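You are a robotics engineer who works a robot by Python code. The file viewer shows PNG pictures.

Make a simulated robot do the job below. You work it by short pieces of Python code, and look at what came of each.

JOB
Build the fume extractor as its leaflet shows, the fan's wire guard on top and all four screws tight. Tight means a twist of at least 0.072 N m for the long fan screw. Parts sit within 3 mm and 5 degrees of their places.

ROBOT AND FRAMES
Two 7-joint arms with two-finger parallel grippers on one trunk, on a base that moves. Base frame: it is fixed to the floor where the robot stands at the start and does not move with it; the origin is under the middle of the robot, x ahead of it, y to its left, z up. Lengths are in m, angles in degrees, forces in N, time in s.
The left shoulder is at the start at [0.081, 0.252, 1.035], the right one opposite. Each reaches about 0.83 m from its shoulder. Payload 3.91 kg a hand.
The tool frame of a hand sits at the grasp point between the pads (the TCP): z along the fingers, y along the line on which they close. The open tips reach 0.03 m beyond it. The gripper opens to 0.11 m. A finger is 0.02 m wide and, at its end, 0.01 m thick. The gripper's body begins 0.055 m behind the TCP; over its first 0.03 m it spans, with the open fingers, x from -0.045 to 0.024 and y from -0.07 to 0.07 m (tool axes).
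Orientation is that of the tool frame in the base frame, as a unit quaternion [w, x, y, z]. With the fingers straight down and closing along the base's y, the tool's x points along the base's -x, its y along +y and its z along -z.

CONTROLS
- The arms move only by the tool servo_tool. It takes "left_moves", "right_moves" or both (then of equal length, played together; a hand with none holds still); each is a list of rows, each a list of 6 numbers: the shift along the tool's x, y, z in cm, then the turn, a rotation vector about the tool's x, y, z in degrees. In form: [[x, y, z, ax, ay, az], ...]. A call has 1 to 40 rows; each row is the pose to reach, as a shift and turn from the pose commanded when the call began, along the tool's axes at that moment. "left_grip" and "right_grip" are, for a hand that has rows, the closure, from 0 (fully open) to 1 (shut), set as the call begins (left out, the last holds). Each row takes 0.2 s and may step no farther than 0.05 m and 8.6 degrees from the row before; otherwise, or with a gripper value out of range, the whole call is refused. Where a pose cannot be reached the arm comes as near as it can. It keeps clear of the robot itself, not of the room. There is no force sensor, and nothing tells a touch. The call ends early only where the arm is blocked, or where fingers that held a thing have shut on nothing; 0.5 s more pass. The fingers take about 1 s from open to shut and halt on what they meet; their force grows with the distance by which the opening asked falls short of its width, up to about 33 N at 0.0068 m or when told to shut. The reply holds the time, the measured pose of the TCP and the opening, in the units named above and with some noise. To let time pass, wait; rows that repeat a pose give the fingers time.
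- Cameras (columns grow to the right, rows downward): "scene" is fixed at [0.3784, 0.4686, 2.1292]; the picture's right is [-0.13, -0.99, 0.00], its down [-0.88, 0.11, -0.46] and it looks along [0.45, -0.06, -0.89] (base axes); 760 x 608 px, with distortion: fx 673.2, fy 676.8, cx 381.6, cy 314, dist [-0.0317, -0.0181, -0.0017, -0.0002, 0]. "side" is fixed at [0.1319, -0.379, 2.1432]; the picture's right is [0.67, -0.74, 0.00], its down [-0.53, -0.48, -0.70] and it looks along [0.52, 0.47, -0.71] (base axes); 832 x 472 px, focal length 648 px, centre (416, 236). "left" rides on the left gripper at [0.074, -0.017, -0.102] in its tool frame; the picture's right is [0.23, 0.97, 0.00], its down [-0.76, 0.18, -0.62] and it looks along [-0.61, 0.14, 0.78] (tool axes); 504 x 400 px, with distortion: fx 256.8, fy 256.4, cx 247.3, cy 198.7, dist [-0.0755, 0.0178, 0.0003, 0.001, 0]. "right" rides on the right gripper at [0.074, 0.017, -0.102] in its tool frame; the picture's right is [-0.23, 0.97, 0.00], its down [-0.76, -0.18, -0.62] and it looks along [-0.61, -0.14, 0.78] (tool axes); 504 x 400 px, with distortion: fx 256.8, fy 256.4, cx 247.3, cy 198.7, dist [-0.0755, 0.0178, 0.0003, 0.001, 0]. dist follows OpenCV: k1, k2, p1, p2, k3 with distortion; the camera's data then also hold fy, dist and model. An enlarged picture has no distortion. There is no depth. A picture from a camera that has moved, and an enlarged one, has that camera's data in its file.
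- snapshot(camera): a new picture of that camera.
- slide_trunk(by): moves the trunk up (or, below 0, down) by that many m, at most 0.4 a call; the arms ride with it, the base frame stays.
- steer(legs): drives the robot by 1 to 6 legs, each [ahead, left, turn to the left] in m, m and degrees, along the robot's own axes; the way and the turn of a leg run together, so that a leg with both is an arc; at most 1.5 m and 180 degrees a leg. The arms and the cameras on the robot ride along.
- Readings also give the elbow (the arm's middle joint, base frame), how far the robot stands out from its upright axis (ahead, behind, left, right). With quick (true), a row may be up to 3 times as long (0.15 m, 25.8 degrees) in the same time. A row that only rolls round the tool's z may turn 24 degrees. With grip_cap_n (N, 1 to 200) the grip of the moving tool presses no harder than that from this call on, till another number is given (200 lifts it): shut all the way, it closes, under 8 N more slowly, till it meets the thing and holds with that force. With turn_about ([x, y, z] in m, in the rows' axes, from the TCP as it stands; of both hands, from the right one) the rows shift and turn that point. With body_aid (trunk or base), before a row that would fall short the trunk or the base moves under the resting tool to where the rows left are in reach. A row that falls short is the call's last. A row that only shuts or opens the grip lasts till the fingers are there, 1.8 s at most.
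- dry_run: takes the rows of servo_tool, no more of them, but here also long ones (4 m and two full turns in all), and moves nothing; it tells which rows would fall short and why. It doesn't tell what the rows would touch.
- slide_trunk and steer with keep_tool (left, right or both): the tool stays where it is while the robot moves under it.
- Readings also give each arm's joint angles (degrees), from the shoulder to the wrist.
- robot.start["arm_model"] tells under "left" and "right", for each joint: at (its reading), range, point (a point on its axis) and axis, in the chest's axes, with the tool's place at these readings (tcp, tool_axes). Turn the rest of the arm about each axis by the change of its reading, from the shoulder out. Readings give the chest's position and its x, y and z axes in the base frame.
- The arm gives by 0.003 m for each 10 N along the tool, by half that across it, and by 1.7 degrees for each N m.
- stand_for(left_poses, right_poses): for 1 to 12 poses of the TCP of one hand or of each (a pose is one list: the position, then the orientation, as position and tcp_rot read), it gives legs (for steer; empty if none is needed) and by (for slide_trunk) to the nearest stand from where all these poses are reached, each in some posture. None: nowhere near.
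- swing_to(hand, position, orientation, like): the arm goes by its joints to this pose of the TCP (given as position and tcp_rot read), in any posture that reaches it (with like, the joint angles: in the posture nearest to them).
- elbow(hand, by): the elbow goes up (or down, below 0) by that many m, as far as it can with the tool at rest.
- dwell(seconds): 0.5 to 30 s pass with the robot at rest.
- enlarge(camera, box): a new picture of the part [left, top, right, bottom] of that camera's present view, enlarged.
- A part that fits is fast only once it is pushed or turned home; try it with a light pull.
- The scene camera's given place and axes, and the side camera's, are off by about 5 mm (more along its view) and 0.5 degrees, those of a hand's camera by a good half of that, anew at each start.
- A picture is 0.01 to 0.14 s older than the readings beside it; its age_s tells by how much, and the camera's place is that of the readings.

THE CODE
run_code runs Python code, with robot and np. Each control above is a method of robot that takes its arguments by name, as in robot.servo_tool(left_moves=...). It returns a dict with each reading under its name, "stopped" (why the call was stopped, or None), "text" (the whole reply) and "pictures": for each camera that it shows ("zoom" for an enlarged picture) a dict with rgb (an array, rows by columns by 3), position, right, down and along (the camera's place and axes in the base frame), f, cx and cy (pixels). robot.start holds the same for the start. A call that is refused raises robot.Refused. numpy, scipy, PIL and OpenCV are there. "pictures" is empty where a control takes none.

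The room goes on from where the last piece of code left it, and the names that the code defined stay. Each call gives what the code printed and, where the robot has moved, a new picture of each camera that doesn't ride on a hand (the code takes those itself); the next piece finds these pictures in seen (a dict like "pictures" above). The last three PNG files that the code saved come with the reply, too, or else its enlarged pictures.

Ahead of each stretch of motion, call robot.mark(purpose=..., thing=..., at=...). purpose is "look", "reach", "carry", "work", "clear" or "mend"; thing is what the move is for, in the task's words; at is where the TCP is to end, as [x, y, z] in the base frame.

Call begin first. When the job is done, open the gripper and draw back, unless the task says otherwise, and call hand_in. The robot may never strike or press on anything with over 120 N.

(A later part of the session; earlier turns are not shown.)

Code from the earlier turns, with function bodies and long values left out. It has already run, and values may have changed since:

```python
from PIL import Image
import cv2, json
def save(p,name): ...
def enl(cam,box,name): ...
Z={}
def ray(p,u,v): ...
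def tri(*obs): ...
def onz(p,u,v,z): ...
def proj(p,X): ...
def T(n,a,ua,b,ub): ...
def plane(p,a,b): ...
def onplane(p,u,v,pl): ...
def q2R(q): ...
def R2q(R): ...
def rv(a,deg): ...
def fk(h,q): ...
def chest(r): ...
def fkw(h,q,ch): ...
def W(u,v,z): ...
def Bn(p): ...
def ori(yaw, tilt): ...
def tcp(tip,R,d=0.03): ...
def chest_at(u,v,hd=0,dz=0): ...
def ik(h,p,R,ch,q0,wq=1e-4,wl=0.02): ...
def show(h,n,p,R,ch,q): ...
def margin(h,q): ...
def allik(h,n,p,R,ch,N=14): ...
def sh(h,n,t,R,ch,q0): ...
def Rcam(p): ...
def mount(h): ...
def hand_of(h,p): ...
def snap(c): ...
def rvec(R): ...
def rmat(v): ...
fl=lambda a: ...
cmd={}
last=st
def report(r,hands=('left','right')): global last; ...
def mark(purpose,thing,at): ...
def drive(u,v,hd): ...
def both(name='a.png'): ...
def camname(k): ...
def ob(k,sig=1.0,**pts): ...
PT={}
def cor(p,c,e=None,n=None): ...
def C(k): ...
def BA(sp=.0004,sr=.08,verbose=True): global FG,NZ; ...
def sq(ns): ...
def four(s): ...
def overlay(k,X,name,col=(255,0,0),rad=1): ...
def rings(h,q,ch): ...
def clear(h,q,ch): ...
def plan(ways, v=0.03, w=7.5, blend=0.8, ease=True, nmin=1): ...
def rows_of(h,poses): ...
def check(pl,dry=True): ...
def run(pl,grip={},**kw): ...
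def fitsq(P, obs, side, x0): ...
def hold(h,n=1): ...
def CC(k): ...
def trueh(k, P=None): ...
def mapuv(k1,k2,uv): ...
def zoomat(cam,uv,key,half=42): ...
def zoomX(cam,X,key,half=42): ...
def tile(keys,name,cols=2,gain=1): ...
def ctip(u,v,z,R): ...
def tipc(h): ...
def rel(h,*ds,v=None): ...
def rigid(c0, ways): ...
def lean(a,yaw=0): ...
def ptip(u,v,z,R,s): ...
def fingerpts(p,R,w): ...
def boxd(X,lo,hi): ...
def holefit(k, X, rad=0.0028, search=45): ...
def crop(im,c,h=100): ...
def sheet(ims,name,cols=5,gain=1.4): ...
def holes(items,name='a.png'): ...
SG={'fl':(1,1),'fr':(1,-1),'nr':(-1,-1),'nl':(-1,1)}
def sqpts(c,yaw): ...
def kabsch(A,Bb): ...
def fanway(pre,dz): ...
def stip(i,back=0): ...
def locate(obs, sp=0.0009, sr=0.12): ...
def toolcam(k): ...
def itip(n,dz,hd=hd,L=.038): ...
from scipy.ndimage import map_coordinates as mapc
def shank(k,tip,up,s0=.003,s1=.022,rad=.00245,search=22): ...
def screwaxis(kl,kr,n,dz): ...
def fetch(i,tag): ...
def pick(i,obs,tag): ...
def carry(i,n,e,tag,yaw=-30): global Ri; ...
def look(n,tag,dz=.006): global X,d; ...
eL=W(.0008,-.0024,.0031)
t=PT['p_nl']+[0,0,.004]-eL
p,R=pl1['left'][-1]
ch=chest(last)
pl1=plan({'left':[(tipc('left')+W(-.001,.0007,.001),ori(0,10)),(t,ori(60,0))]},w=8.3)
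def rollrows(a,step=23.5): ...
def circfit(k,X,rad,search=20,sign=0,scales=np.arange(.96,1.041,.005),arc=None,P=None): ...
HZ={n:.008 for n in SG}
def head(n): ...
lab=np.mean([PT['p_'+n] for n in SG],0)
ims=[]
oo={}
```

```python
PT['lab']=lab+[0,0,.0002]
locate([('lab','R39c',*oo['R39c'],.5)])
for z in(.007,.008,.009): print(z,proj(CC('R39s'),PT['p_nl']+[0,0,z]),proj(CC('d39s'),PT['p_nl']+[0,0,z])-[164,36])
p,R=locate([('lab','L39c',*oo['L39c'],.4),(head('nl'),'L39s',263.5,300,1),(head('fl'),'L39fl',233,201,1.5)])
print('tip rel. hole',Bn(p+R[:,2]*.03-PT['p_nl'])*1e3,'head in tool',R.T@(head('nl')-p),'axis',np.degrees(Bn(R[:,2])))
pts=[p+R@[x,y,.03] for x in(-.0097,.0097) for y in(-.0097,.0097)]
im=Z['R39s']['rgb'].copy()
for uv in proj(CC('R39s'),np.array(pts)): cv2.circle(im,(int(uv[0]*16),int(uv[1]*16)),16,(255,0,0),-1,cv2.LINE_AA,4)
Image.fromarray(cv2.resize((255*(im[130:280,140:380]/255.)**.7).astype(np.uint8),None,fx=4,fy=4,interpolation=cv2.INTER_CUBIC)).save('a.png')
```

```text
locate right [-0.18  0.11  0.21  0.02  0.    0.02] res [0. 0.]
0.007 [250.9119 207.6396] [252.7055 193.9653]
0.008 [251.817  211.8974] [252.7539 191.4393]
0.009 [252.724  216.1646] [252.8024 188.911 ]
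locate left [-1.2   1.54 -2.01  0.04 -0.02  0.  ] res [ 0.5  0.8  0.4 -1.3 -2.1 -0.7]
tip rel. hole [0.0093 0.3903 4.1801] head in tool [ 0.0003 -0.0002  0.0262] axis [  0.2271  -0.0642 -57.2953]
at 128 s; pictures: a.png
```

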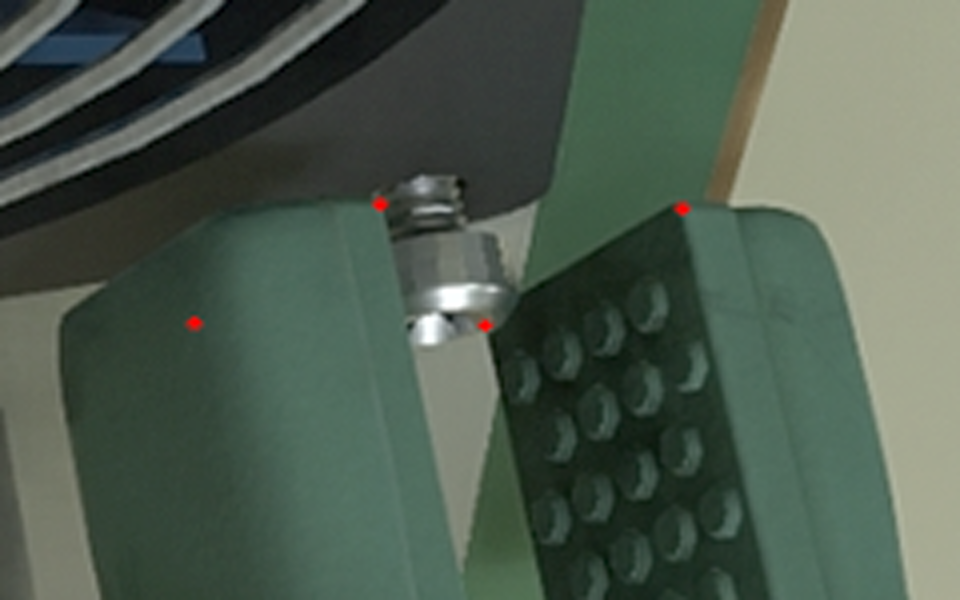

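```python
def roll(h,a,grip=None,step=23.5,**kw):
    args={h+'_moves':rollrows(a,step)}
    if grip is not None: args[h+'_grip']=float(1-grip/.11);args[h+'_moves']=[[0]*6]+args[h+'_moves']
    r=robot.servo_tool(**args,**kw);cmd[h]=(cmd[h][0],cmd[h][1]@rv([0,0,1],a));report(r,[h])
    if r['stopped'] or not r['text'].startswith('clock'): print(r['text'])
    return r
def views(n,tag,h='left',name='b.png'):
    a,b=('L','R') if h=='left' else ('R','L')
    Z[a+tag]=snap(h);zoomat(h,(250,140),a+tag+'s',42);zoomX(camname(b),PT['p_'+n]+[0,0,.004],b+tag+'s');Z['d'+tag]=robot.enlarge(camera='side',box=[395,315,535,400])['pictures']['zoom']
    tile([a+tag,a+tag+'s',b+tag+'s',Z['d'+tag]['rgb'][40:440,150:654]],name,gain=1.3)
mark('work','long fan screw',tcp(PT['p_nl'],cmd['left'][1]))
run(plan({'left':rel('left',(0,-.0004,-.0018))}))
run(hold('left'),{'left':0},grip_cap_n=7)
views('nl','40',name='a.png')
run(plan({'left':[(tipc('left')-[0,0,.0008],cmd['left'][1]@rv([0,0,1],30))]},ease=False))
views('nl','41')
```

```text
t 128.5 stopped None chest [0.4915, 0.2414, 1.0462] [0.8251, -0.0986, -0.5564]
left tipB [0.7895 0.2853 0.8684] open 0.0177 q [142.4, 12.4, -98.9, 111.5, 105.1, -79.1, 156.2] elbowB [0.79 0.59 1.14]
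   cam-cmd mm [ 1.3  -4.79  3.81] read-cmd [ 0.21 -3.34  2.48] rot [0.247 0.076 0.265]
   clear [0.109 0.595 1.031]
t 129.5 stopped None chest [0.4915, 0.2415, 1.0462] [0.8251, -0.0986, -0.5563]
left tipB [0.7894 0.2854 0.8684] open 0.0083 q [142.4, 12.4, -98.9, 111.5, 105.1, -79.1, 156.2] elbowB [0.79 0.59 1.14]
   cam-cmd mm [ 1.17 -4.67  3.83] read-cmd [-0.   -3.26  2.48] rot [0.234 0.067 0.263]
   clear [0.109 0.595 1.031]
t 130.7 stopped None chest [0.4914, 0.2416, 1.0463] [0.8252, -0.0987, -0.5562]
left tipB [0.7884 0.2871 0.8683] open 0.0083 q [140.2, 12.9, -96.8, 111.7, 103.6, -81.1, 126.7] elbowB [0.79 0.59 1.12]
   cam-cmd mm [ 0.15 -2.87  4.45] read-cmd [-0.94 -2.16  3.18] rot [0.408 0.01  0.339]
   clear [0.108 0.594 1.028]
at 131 s; pictures: scene, side, a.png, b.png
```

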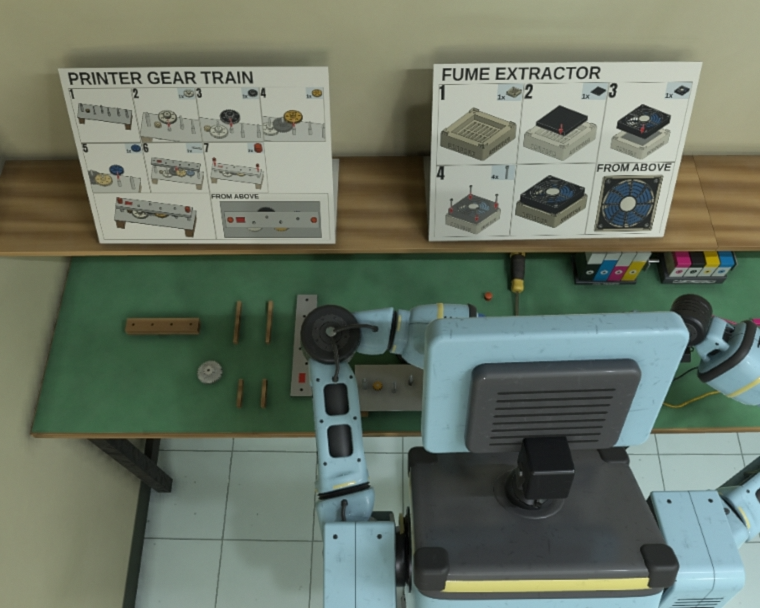

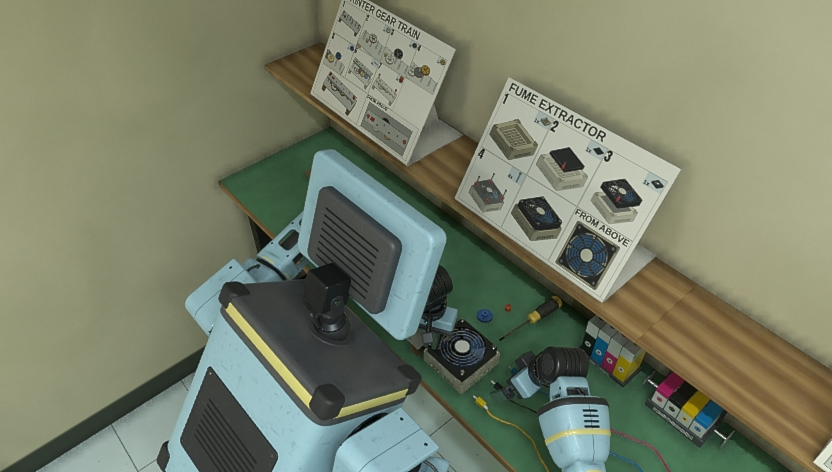

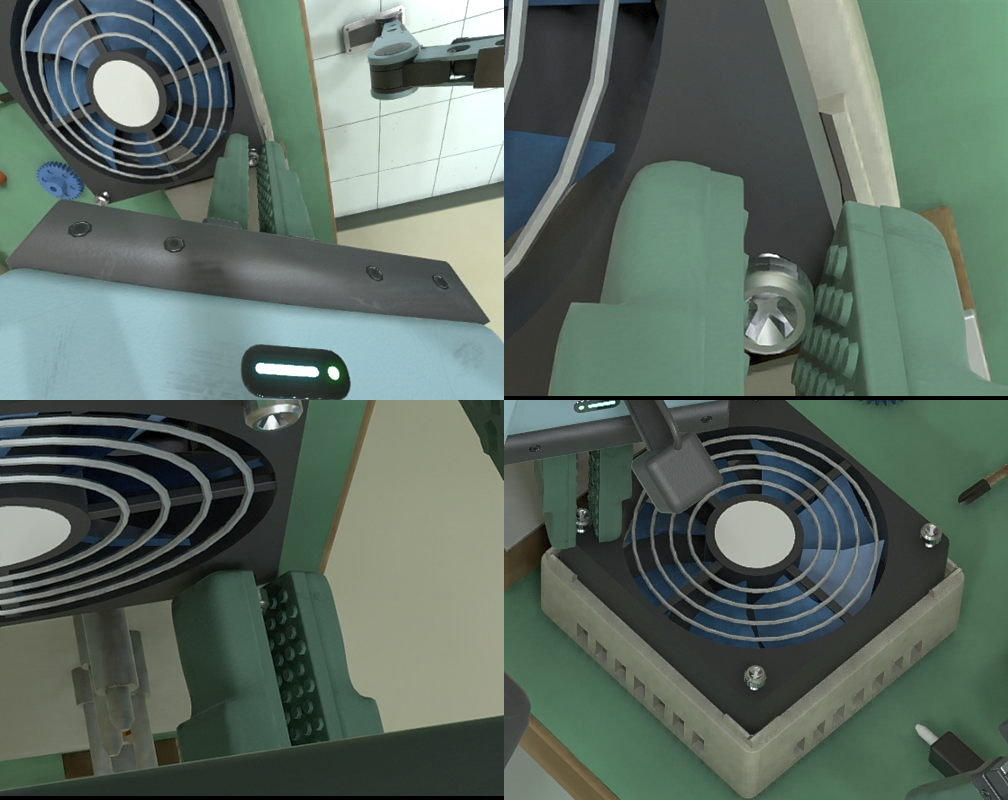

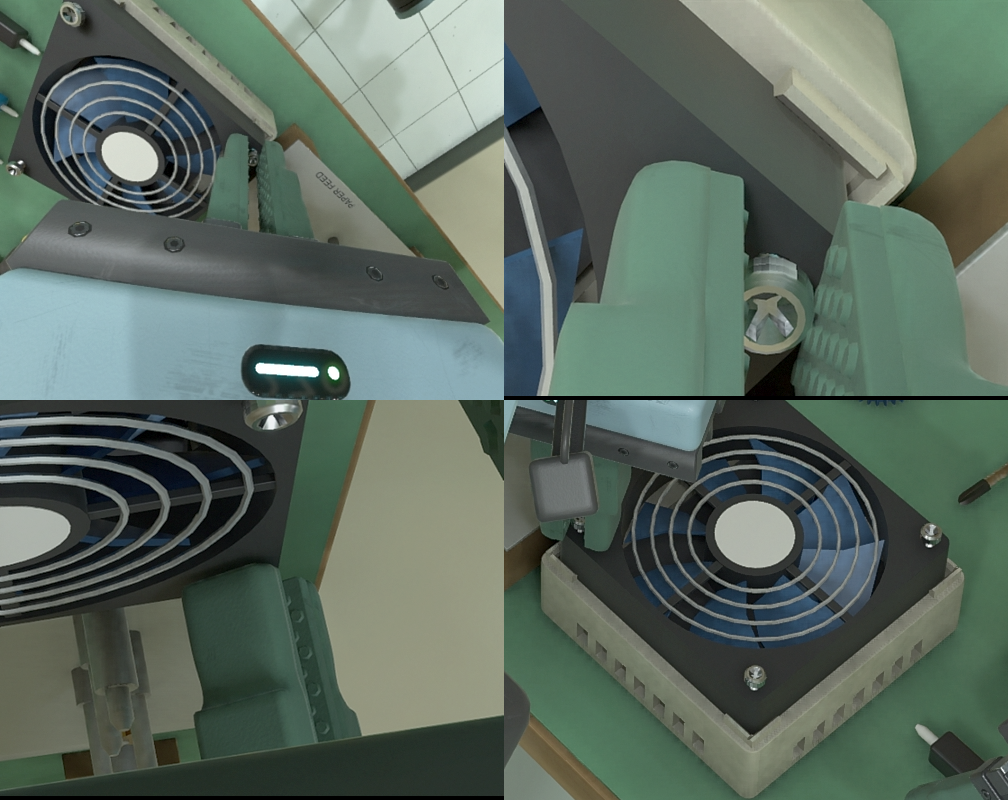

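```python
r=roll('left',282)
views('nl','42',name='a.png')
if r['stopped'] is None:
    run(hold('left'),{'left':.016})
    r=roll('left',-312)
    views('nl','43')
```

```text
t 134.3 stopped None chest [0.4911, 0.2412, 1.0485] [0.8263, -0.0988, -0.5545]
left tipB [0.7896 0.2875 0.8672] open 0.0084 q [126.0, 12.9, -83.8, 111.5, 94.5, -95.2, -153.3] elbowB [0.81 0.6  1.06]
   cam-cmd mm [ 1.36 -2.63  3.37] read-cmd [ 0.06 -2.95  2.68] rot [0.107 0.221 0.388]
t 135.5 stopped None chest [0.4908, 0.2413, 1.0485] [0.8264, -0.0988, -0.5543]
left tipB [0.7888 0.2877 0.8671] open 0.0161 q [126.0, 12.8, -83.8, 111.6, 94.5, -95.2, -153.2] elbowB [0.81 0.6  1.06]
   cam-cmd mm [ 0.58 -2.41  3.26] read-cmd [ 0.69 -3.18  2.28] rot [0.098 0.229 0.442]
   clear [0.106 0.595 0.999]
t 138.9 stopped None chest [0.4904, 0.2425, 1.0471] [0.825, -0.0986, -0.5564]
left tipB [0.7889 0.2878 0.8668] open 0.0161 q [142.1, 12.4, -98.8, 111.6, 104.9, -79.4, 156.3] elbowB [0.79 0.59 1.13]
   cam-cmd mm [ 0.57 -2.48  2.95] read-cmd [ 0.57 -2.99  1.78] rot [ 0.178 -0.324  0.206]
at 139 s; pictures: scene, side, a.png, b.png
```

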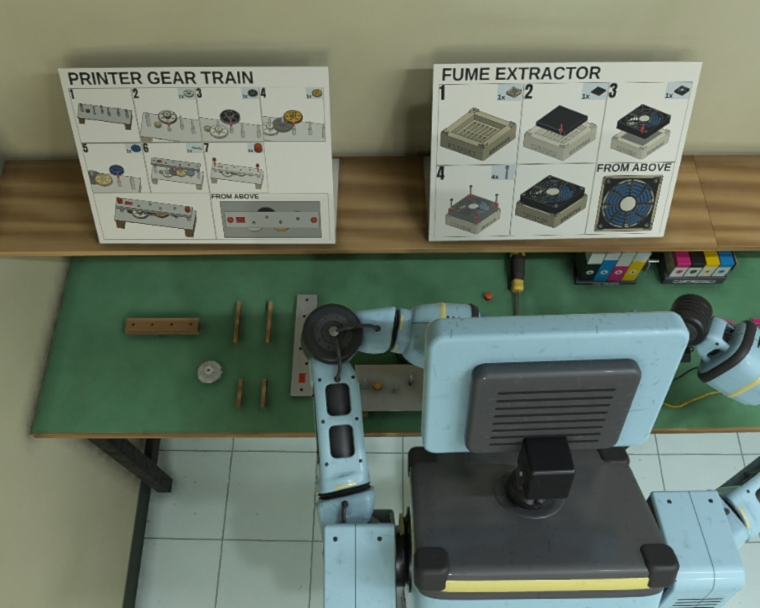

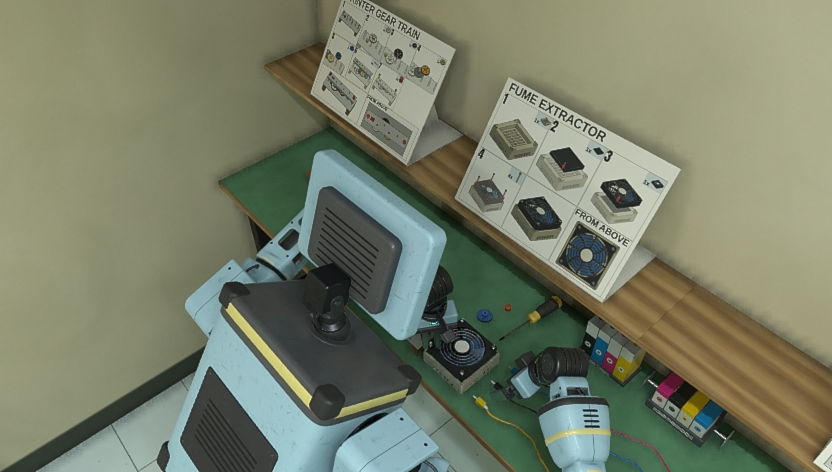

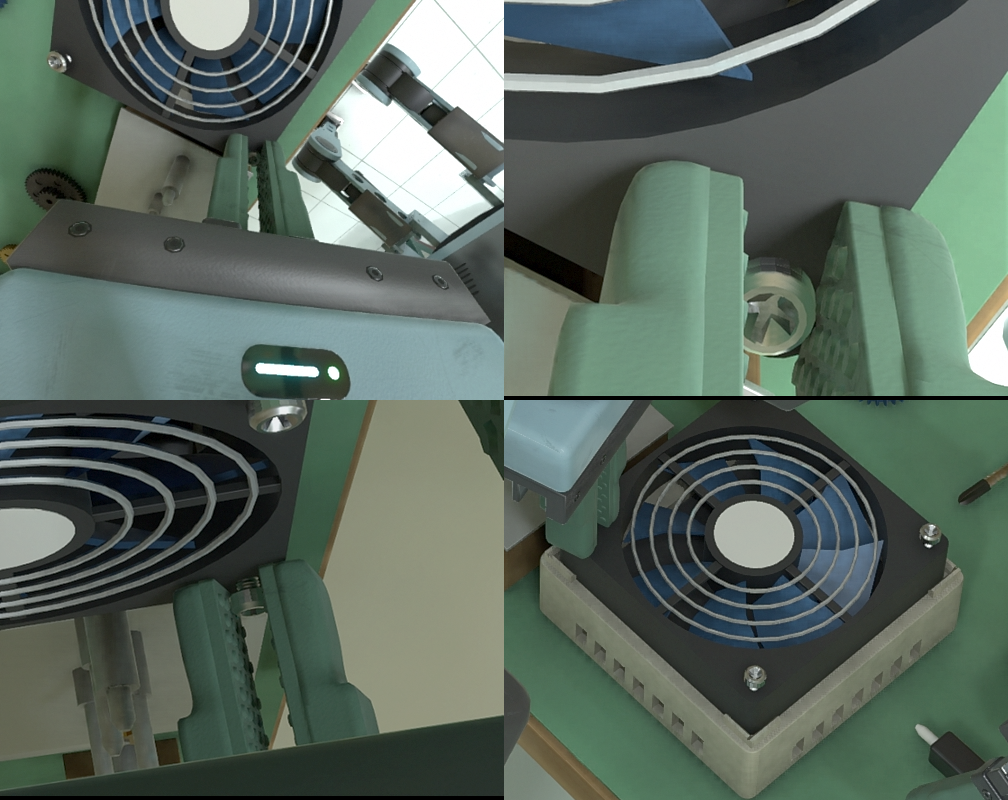

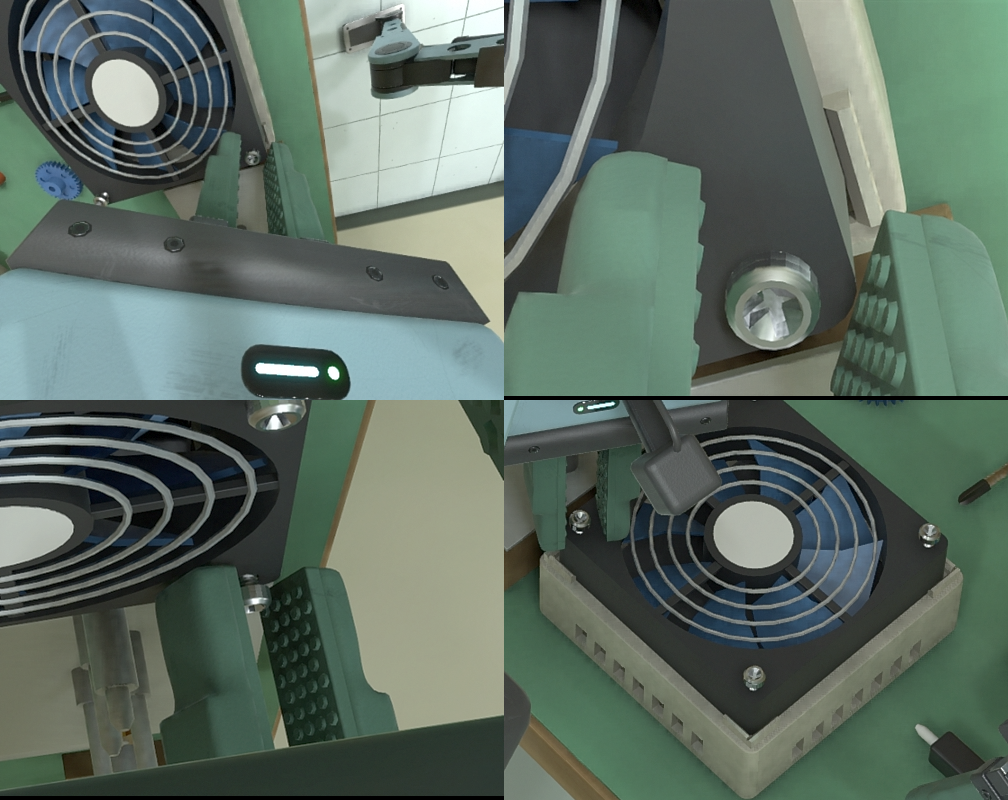

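```python
def match(A,Bi,c,h=22,s=25):
    a=cv2.GaussianBlur(A.astype(np.float32).mean(2),(0,0),.8);b=cv2.GaussianBlur(Bi.astype(np.float32).mean(2),(0,0),.8);x,y=c
    b=np.pad(b,s,mode='edge')
    M=cv2.matchTemplate(b[y-h:y+h+2*s,x-h:x+h+2*s],a[y-h:y+h,x-h:x+h],cv2.TM_CCOEFF_NORMED);j,i=np.unravel_index(M[1:-1,1:-1].argmax(),(2*s-1,2*s-1));j+=1;i+=1
    f=lambda l,m,r:(l-r)/(2*(l-2*m+r))
    return np.array([i-s+f(*M[j,i-1:i+2]),j-s+f(*M[j-1:j+2,i])]),M[j,i]
TP=[((238,283),.813,22),((285,326),.813,22),((334,371),.813,22),((454,382),.813,22),((505,340),.813,22),((554,298),.813,22),((400,174),.8657,42)]
def track(key=None):
    p=robot.enlarge(camera='side',box=[395,315,535,400])['pictures']['zoom'] if key is None else Z[key]
    P=C('d40');A=[];Bq=[]
    for c,z,h in TP:
        dd,s=match(Z['d40']['rgb'],p['rgb'],c,h,12)
        if s>.85: A.append(onz(P,*c,z));Bq.append(onz(P,*(c+dd),z))
    A=np.array(A);Bq=np.array(Bq);A[:,2]=0;Bq[:,2]=0;a,b=A.mean(0),Bq.mean(0);A0,B0=A-a,Bq-b
    th=np.degrees(np.arctan2(np.cross(A0,B0)[:,2].sum(),(A0*B0).sum()));R=rv([0,0,1],th)
    for n in list(P0): PT[n]=b+R@(P0[n]-a)
    print('housing: shift mm',(Bn(PT['lab']-P0['lab'])*1e3).round(2)[:2],'turn %.2f'%th,len(A),'res %.2f'%(np.abs(A0@R.T-B0).max()*1e3));return th
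P0={n:PT[n].copy() for n in four('p_')+['lab']}
for k in('d41','d42','d43'): track(k)
def big(k,c,w=60,h=50,f=4,g=.7):
    x,y=int(c[0]),int(c[1]);return cv2.resize((255*(np.pad(Z[k]['rgb'],((h,h),(w,w),(0,0)))[y:y+2*h,x:x+2*w]/255.)**g).astype(np.uint8),None,fx=f,fy=f,interpolation=cv2.INTER_CUBIC)
Image.fromarray(np.vstack([np.hstack([big('R39s',(252,197)),big('R43s',(255,198))]),np.hstack([big('L41s',(266,310)),big('L42s',(266,310))])])).save('a.png')
def labelobs(k):
    zoomX(camname(k),PT['lab'],k+'c',55);c,s,sc_,im=circfit(k+'c',PT['lab'],.0174,25,-1);return ('lab',k+'c',c[0],c[1],.4)
locate([labelobs('R43')])
for z in(.006,.007,.008): print(z,proj(CC('R43s'),PT['p_nl']+[0,0,z]))
HZ['nl']=.0067
p,R=locate([labelobs('L43'),(head('nl'),'L43s',268.5,315,1)]);print('tip rel. hole',Bn(p+R[:,2]*.03-PT['p_nl'])*1e3)
```

```text
housing: shift mm [ 0.01 -0.05] turn -0.03 7 res 0.08
housing: shift mm [-0.35  0.22] turn 0.03 7 res 0.09
housing: shift mm [-0.59  0.2 ] turn 0.20 7 res 0.05
locate right [-0.27  0.12  0.2   0.02  0.01  0.02] res [0. 0.]
0.006 [252.5648 202.8501]
0.007 [253.4716 207.0998]
0.008 [254.3804 211.3589]
locate left [-0.15  0.42 -0.58 -0.08 -0.09  0.28] res [-0.3  0.7  0.6 -1.4]
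tip rel. hole [ 0.3858 -0.0493  0.6257]
at 139 s; pictures: a.png
```

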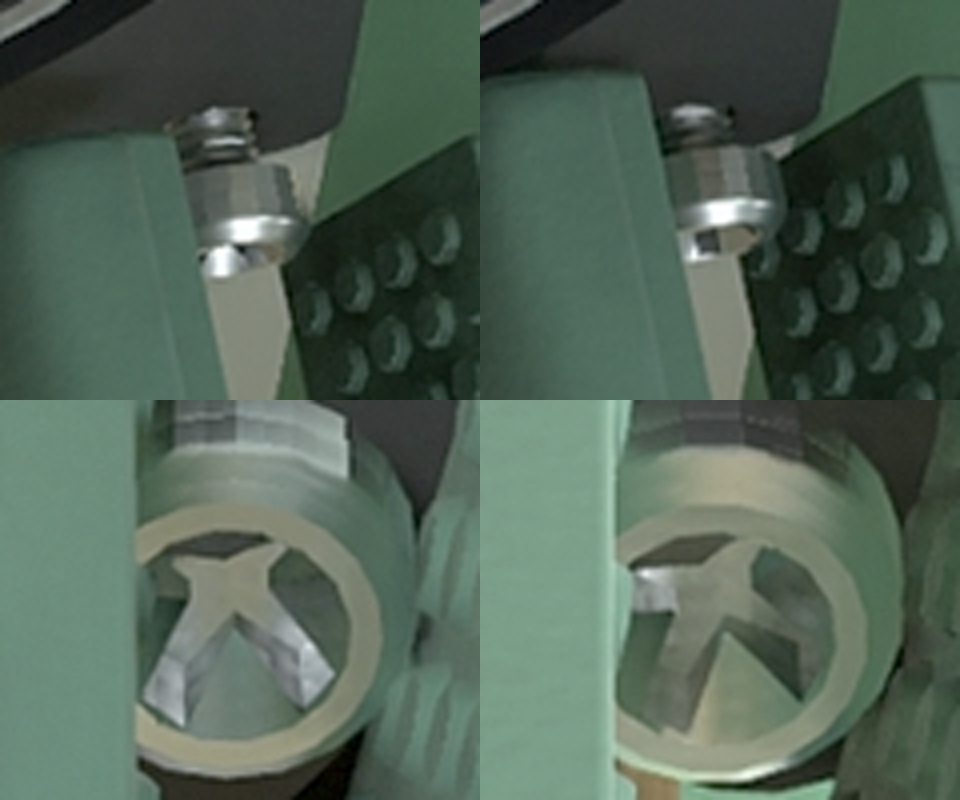

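```python
def stroke(n,tag,a=312,cap=8,back=True,h='left'):
    A,Bk=('L','R') if h=='left' else ('R','L')
    r=roll(h,a,0,grip_cap_n=cap);zoomat(h,(250,140),A+tag+'e',42);zoomX(camname(Bk),PT['p_'+n]+[0,0,.004],Bk+tag+'e');th=track()
    ok=r['stopped'] is None and abs(th)<3 and .007<r[h+'_opening']<.0097
    if back and ok:
        r=roll(h,-a,.015);views(n,tag,h);track('d'+tag);ok=r['stopped'] is None
    return ok
ok=stroke('nl','44') and stroke('nl','45')
ks=[k for k in('R43s','R44s','R45s') if k in Z]
Image.fromarray(np.hstack([big(k,(255,198),40,40) for k in ks])).save('a.png')
```

```text
t 143.9 stopped None chest [0.491, 0.2411, 1.0485] [0.8257, -0.0987, -0.5554]
left tipB [0.7888 0.2874 0.8685] open 0.0086 q [126.8, 13.1, -84.2, 111.7, 95.0, -94.6, -153.3] elbowB [0.81 0.6  1.06]
   cam-cmd mm [ 0.66 -2.54  4.73] read-cmd [ 0.16 -2.03  1.38] rot [-0.062  0.365  0.352]
housing: shift mm [-0.34  0.28] turn 0.01 7 res 0.17
t 147.8 stopped None chest [0.4905, 0.2421, 1.0474] [0.8252, -0.0987, -0.5562]
left tipB [0.7885 0.2888 0.8682] open 0.0146 q [142.3, 12.5, -98.8, 111.6, 105.1, -79.2, 156.3] elbowB [0.79 0.59 1.14]
   cam-cmd mm [ 0.17 -1.38  4.39] read-cmd [-1.78 -2.66  2.78] rot [ 0.237 -0.136  0.074]
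housing: shift mm [-0.61  0.15] turn 0.19 7 res 0.08
t 151.9 stopped None chest [0.4906, 0.2421, 1.0471] [0.825, -0.0986, -0.5565]
left tipB [0.7897 0.2876 0.8683] open 0.0081 q [127.1, 13.0, -84.2, 111.5, 95.3, -94.7, -153.4] elbowB [0.81 0.6  1.06]
   cam-cmd mm [ 1.5  -2.47  4.51] read-cmd [-0.15 -1.16  2.28] rot [0.034 0.28  0.523]
housing: shift mm [-0.82  0.39] turn -0.02 7 res 0.14
t 156.3 stopped None chest [0.4904, 0.2421, 1.0475] [0.8252, -0.0987, -0.5561]
left tipB [0.7882 0.2875 0.8668] open 0.015 q [141.8, 12.5, -98.6, 111.5, 104.8, -79.6, 155.9] elbowB [0.79 0.59 1.13]
   cam-cmd mm [ 0.01 -2.72  2.93] read-cmd [-0.14 -1.26  2.08] rot [ 0.12  -0.066  0.509]
housing: shift mm [-0.81  0.4 ] turn -0.01 7 res 0.12
at 156 s; pictures: scene, side, b.png, a.png
```

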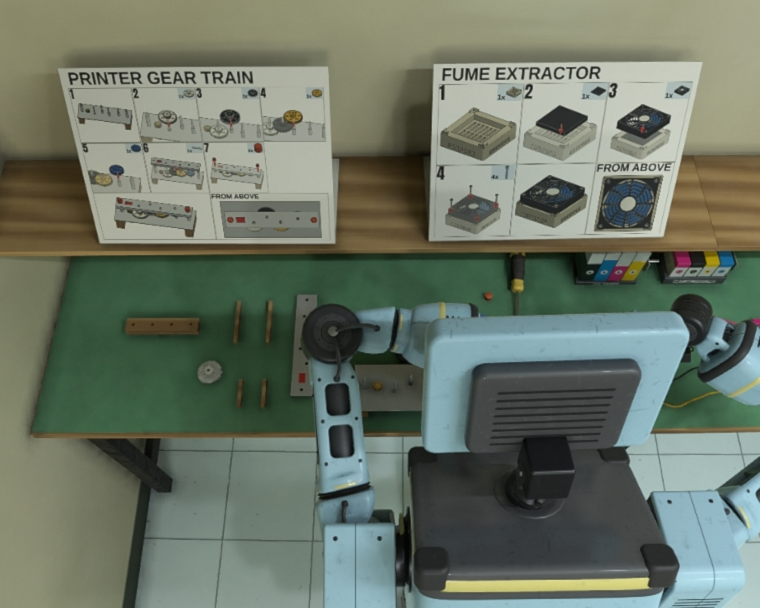

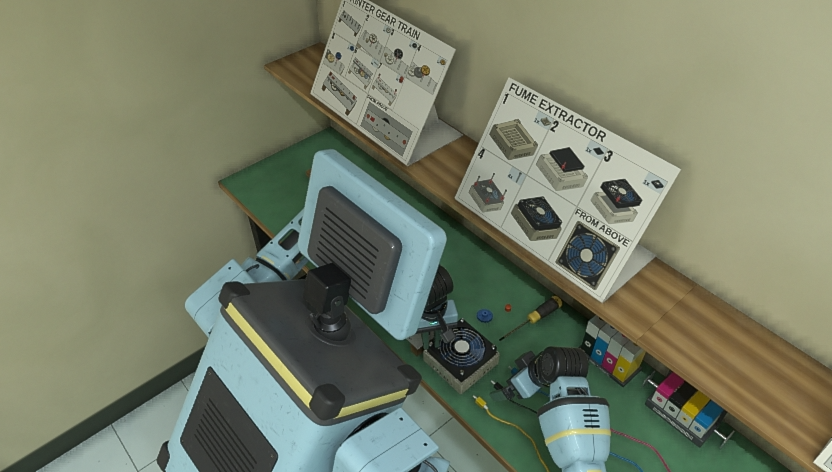

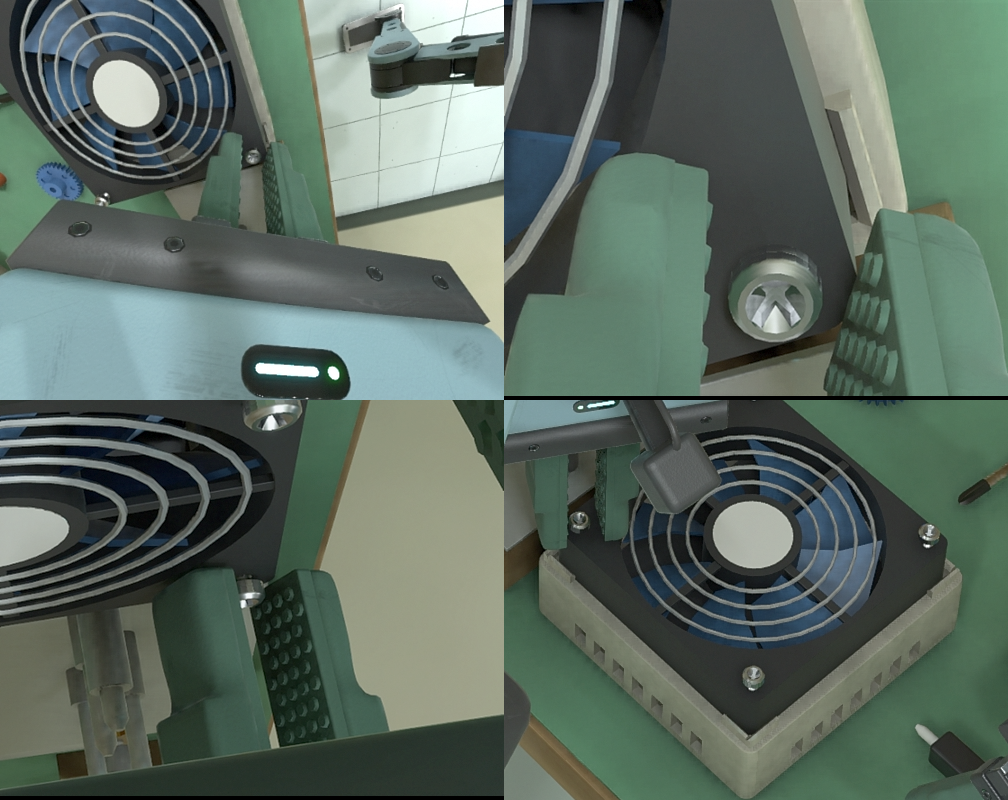

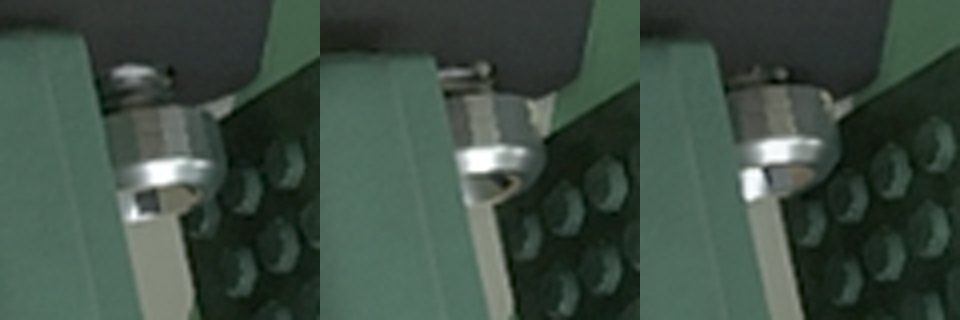

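```python
def roll(h,a,grip=None,step=23.5,shift=None,**kw):
    rows=rollrows(a,step);args={}
    if grip is not None: args[h+'_grip']=float(1-grip/.11);rows=[[0]*6]+rows
    s=np.zeros(3) if shift is None else np.array(shift)
    sh_=fl(cmd[h][1].T@s*100);rows=[(x if (i==0 and grip is not None and grip>0) else sh_+x[3:]) for i,x in enumerate(rows)]
    if shift is not None and grip is not None and grip>0: rows=rows[:1]+[sh_+[0,0,float(np.sign(a)*5)]]+rows[1:]
    args[h+'_moves']=rows
    r=robot.servo_tool(**args,**kw);cmd[h]=(cmd[h][0]+s,cmd[h][1]@rv([0,0,1],a));report(r,[h])
    if r['stopped'] or not r['text'].startswith('clock'): print(r['text'])
    return r
run(plan({'left':rel('left',(0,0,-.0006))}))
ok=stroke('nl','46')
Image.fromarray(np.hstack([big(k,(255,198),40,40) for k in('R44s','R45s','R46s')])).save('a.png')
Image.fromarray(np.vstack([np.hstack([big(k,(268,305),50,50,3) for k in('L43s','L44s','L45s')]),np.hstack([big(k,(268,305),50,50,3) for k in('L44e','L45e','L46e')])])).save('c.png')
```

```text
t 156.8 stopped None chest [0.4904, 0.2421, 1.0475] [0.8253, -0.0987, -0.5561]
left tipB [0.7908 0.2875 0.8671] open 0.015 q [141.7, 12.5, -98.6, 111.5, 104.7, -79.5, 155.9] elbowB [0.79 0.59 1.13]
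   cam-cmd mm [ 2.58 -2.62  3.88] read-cmd [-0.36 -2.8   1.08] rot [0.134 0.049 0.563]
   clear [0.109 0.594 1.03 ]
t 161.1 stopped None chest [0.4903, 0.242, 1.0478] [0.8254, -0.0987, -0.5558]
left tipB [0.7888 0.2886 0.8663] open 0.0079 q [126.3, 13.0, -83.8, 111.6, 94.8, -95.2, -153.3] elbowB [0.8  0.6  1.05]
   cam-cmd mm [ 0.66 -1.48  3.06] read-cmd [-0.59 -2.52  1.08] rot [-0.113  0.124  0.436]
housing: shift mm [-0.77  0.2 ] turn -0.11 7 res 0.14
t 165.0 stopped None chest [0.4905, 0.2421, 1.0475] [0.8253, -0.0987, -0.5561]
left tipB [0.7879 0.2876 0.8678] open 0.015 q [141.7, 12.5, -98.6, 111.7, 104.5, -79.5, 156.8] elbowB [0.79 0.59 1.13]
   cam-cmd mm [-0.34 -2.59  4.55] read-cmd [-0.97 -1.86  1.68] rot [ 0.172 -0.169  0.001]
housing: shift mm [-0.76  0.24] turn -0.11 7 res 0.23
at 165 s; pictures: scene, side, b.png, a.png, c.png
```

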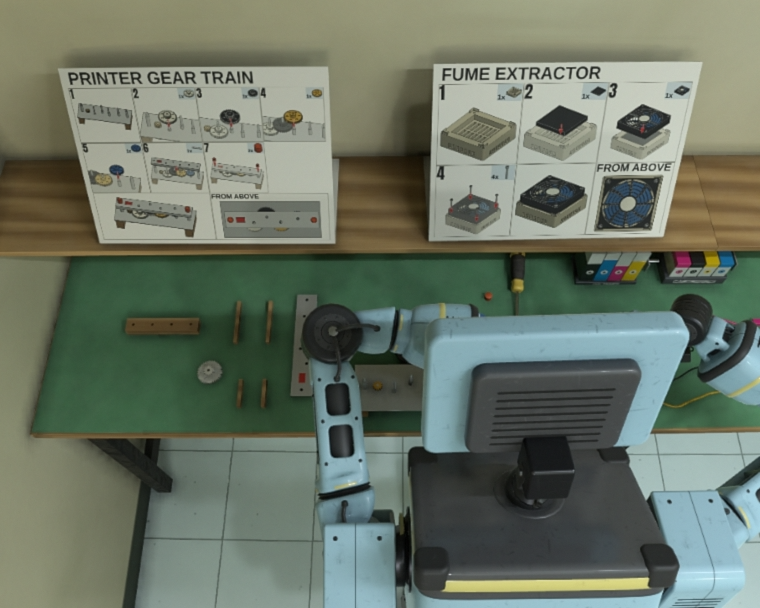

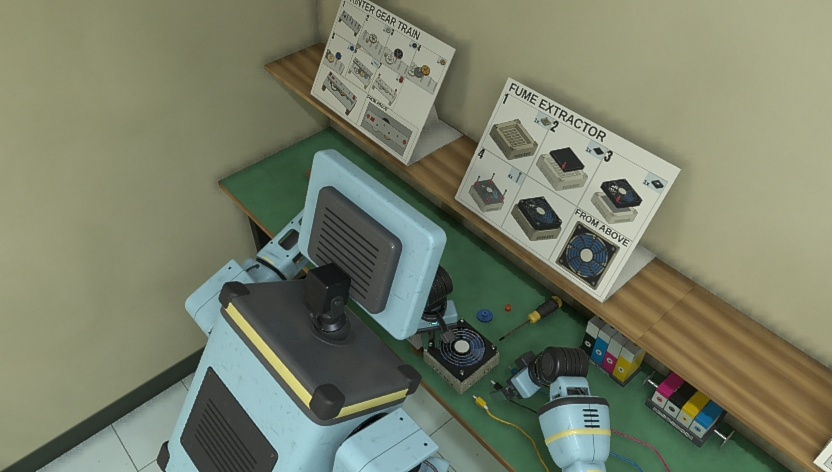

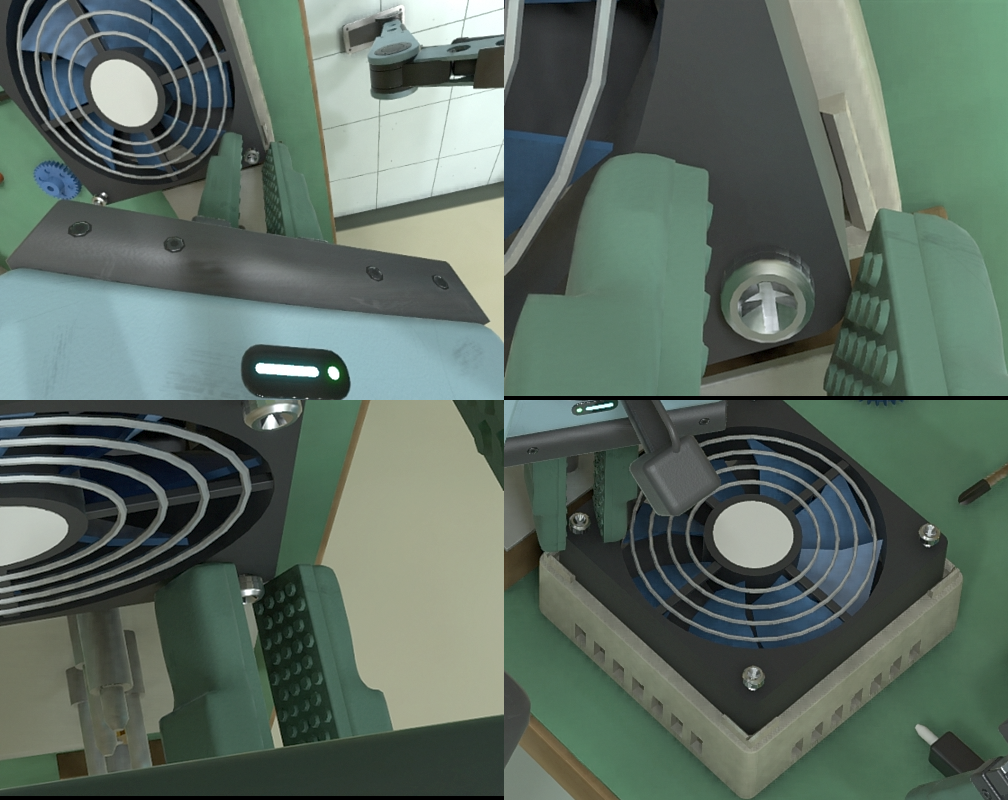

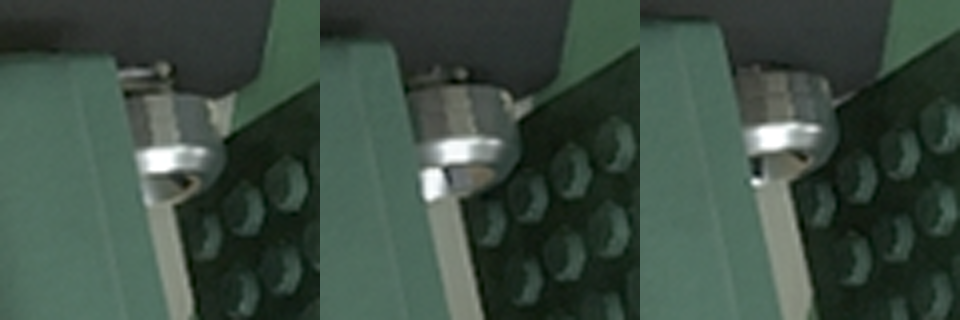

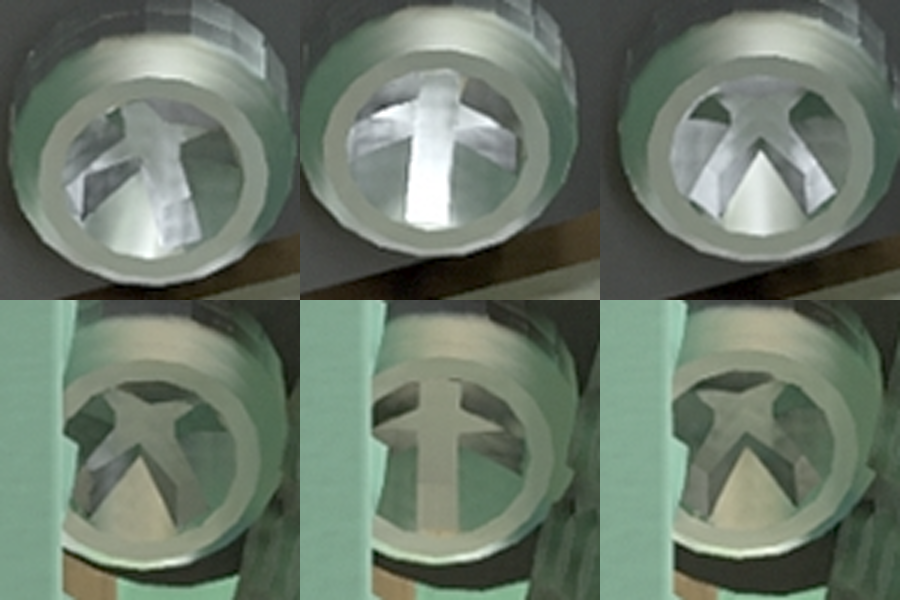

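```python
ok=stroke('nl','47',240,back=False);ks=['L46s','L47e'];th0=track()
for i in range(3):
    if not ok: break
    r=roll('left',24,step=12);k='L47_%d'%i;zoomat('left',(250,140),k,42);ks.append(k);ok=abs(track()-th0)<1 and r['stopped'] is None
views('nl','47')
sheet([big(k,(268,305),50,50,3,1) for k in ks],'c.png',3)
```

```text
t 168.4 stopped None chest [0.4906, 0.242, 1.0479] [0.8254, -0.0986, -0.5559]
left tipB [0.789  0.2865 0.8673] open 0.0076 q [129.0, 13.3, -86.4, 111.8, 96.1, -92.3, -81.4] elbowB [0.81 0.6  1.07]
   cam-cmd mm [ 0.7  -3.53  4.05] read-cmd [ 0.28 -2.22  1.38] rot [-0.35   0.34   0.319]
housing: shift mm [-0.84 -0.24] turn 0.27 7 res 0.22
housing: shift mm [-0.83 -0.24] turn 0.27 7 res 0.22
t 169.4 stopped None chest [0.4906, 0.242, 1.0479] [0.8254, -0.0986, -0.5559]
left tipB [0.7881 0.2872 0.8673] open 0.0076 q [127.7, 12.9, -85.1, 111.8, 95.3, -93.9, -105.2] elbowB [0.8  0.59 1.06]
   cam-cmd mm [-0.16 -2.93  4.04] read-cmd [ 0.   -2.45  1.38] rot [0.029 0.339 0.436]
housing: shift mm [-1.04  0.03] turn 0.23 7 res 0.20
t 170.6 stopped None chest [0.4914, 0.2422, 1.0458] [0.8247, -0.0986, -0.5569]
left tipB [0.7875 0.2865 0.8664] open 0.0076 q [127.4, 13.0, -84.6, 111.8, 95.2, -94.3, -129.2] elbowB [0.81 0.6  1.06]
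   cam-cmd mm [-0.77 -3.64  3.2 ] read-cmd [-0.01 -2.35  1.38] rot [0.159 0.337 0.395]
housing: shift mm [-0.96  0.13] turn 0.07 7 res 0.21
t 171.4 stopped None chest [0.4915, 0.2421, 1.0455] [0.8246, -0.0986, -0.5571]
left tipB [0.7891 0.289  0.8671] open 0.0076 q [126.9, 13.0, -83.9, 111.6, 95.1, -95.0, -153.4] elbowB [0.81 0.6  1.05]
   cam-cmd mm [ 0.89 -1.04  3.86] read-cmd [ 0.48 -2.2   1.88] rot [0.037 0.245 0.576]
housing: shift mm [-0.55  0.35] turn -0.26 7 res 0.28
at 171 s; pictures: scene, side, b.png, c.png
```

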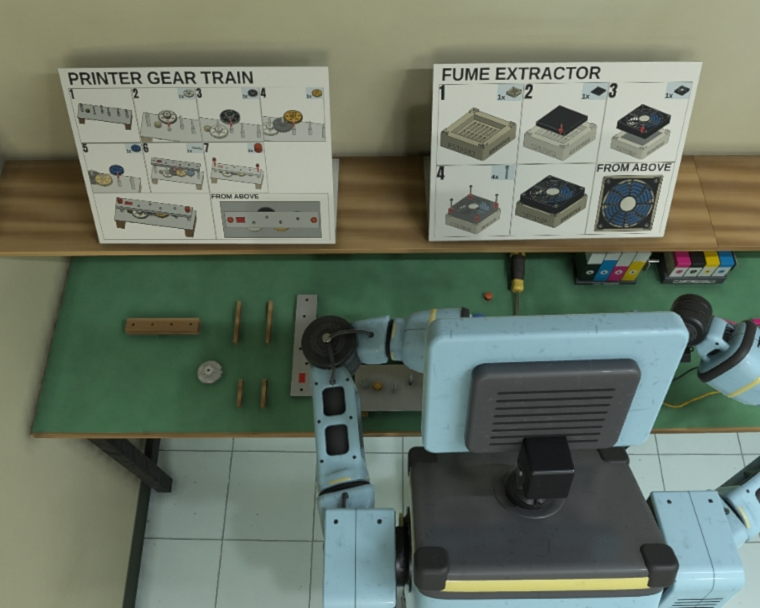

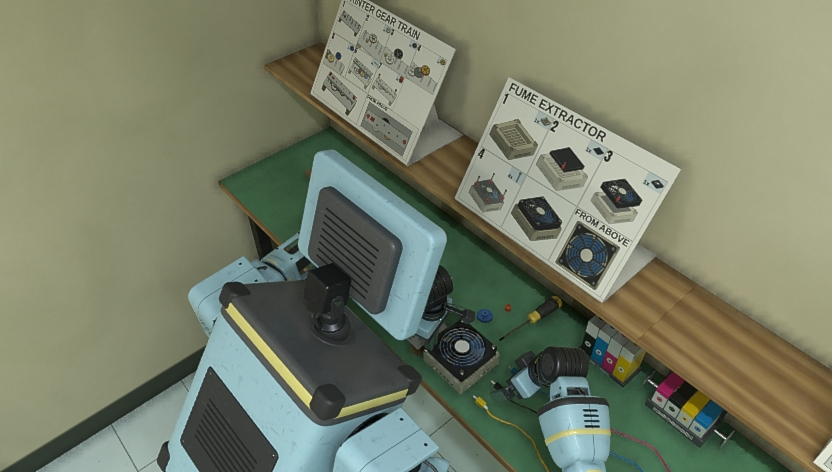

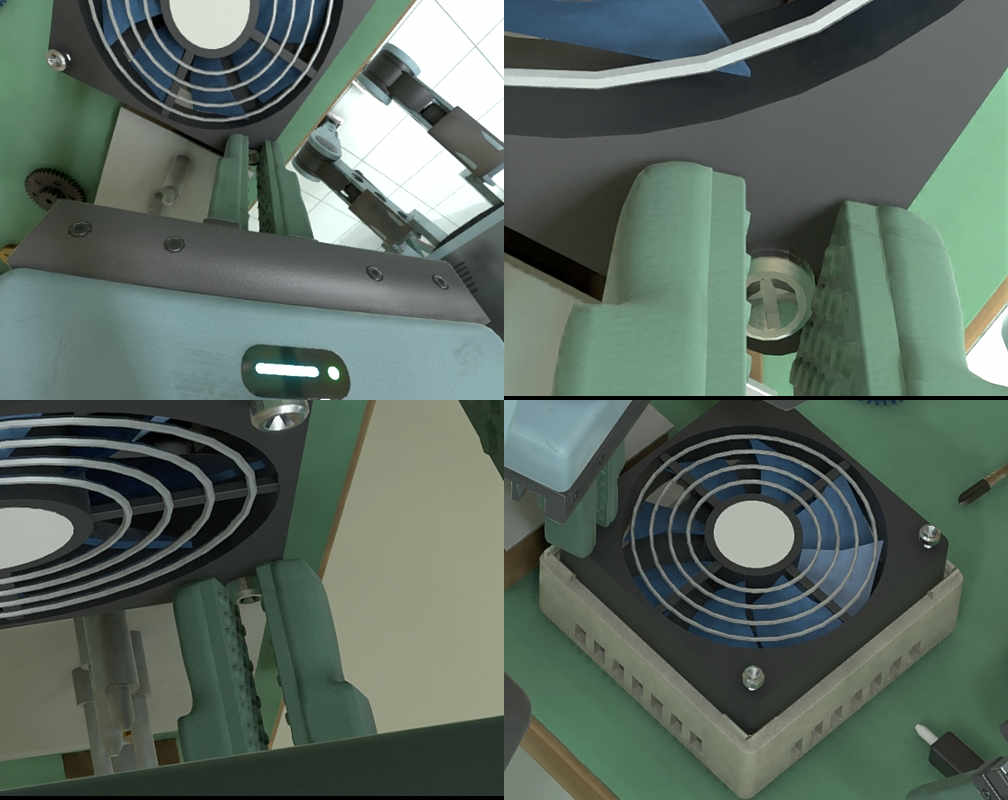

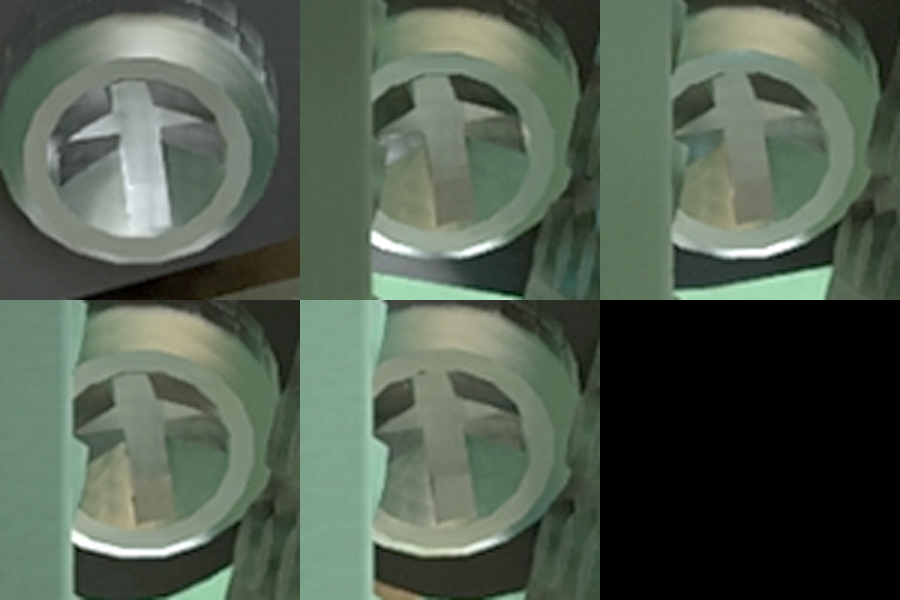

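```python
r=roll('left',-170,.015);views('nl','48');track('d48')
locate([labelobs('R48')])
im=Z['R48s']['rgb'].copy()
for z in(0,.003,.004,.005): print(z,proj(CC('R48s'),PT['p_nl']+[0,0,z]),proj(CC('R48s'),PT['p_nl']+W(0,-.0046,z)))
Image.fromarray(np.hstack([big(k,(255,190),40,40,6) for k in('R46s','R48s')])).save('a.png')
```

```text
t 174.5 stopped None chest [0.4912, 0.2419, 1.0473] [0.8251, -0.0986, -0.5562]
left tipB [0.7887 0.2869 0.8677] open 0.0153 q [132.9, 13.2, -90.0, 111.6, 98.8, -88.7, 16.1] elbowB [0.8  0.6  1.09]
   cam-cmd mm [ 0.47 -3.24  4.53] read-cmd [-0.02 -2.25  1.88] rot [-0.127 -0.081  0.284]
housing: shift mm [-0.74  0.35] turn -0.09 7 res 0.31
locate right [-0.4   0.15  0.22  0.02  0.01  0.04] res [0.1 0. ]
0 [245.6656 178.8053] [246.6617 172.379 ]
0.003 [248.3509 191.4038] [249.3844 185.1155]
0.004 [249.25   195.6217] [250.2959 189.3798]
0.005 [250.151  199.8489] [251.2095 193.6537]
at 175 s; pictures: scene, side, b.png, a.png
```

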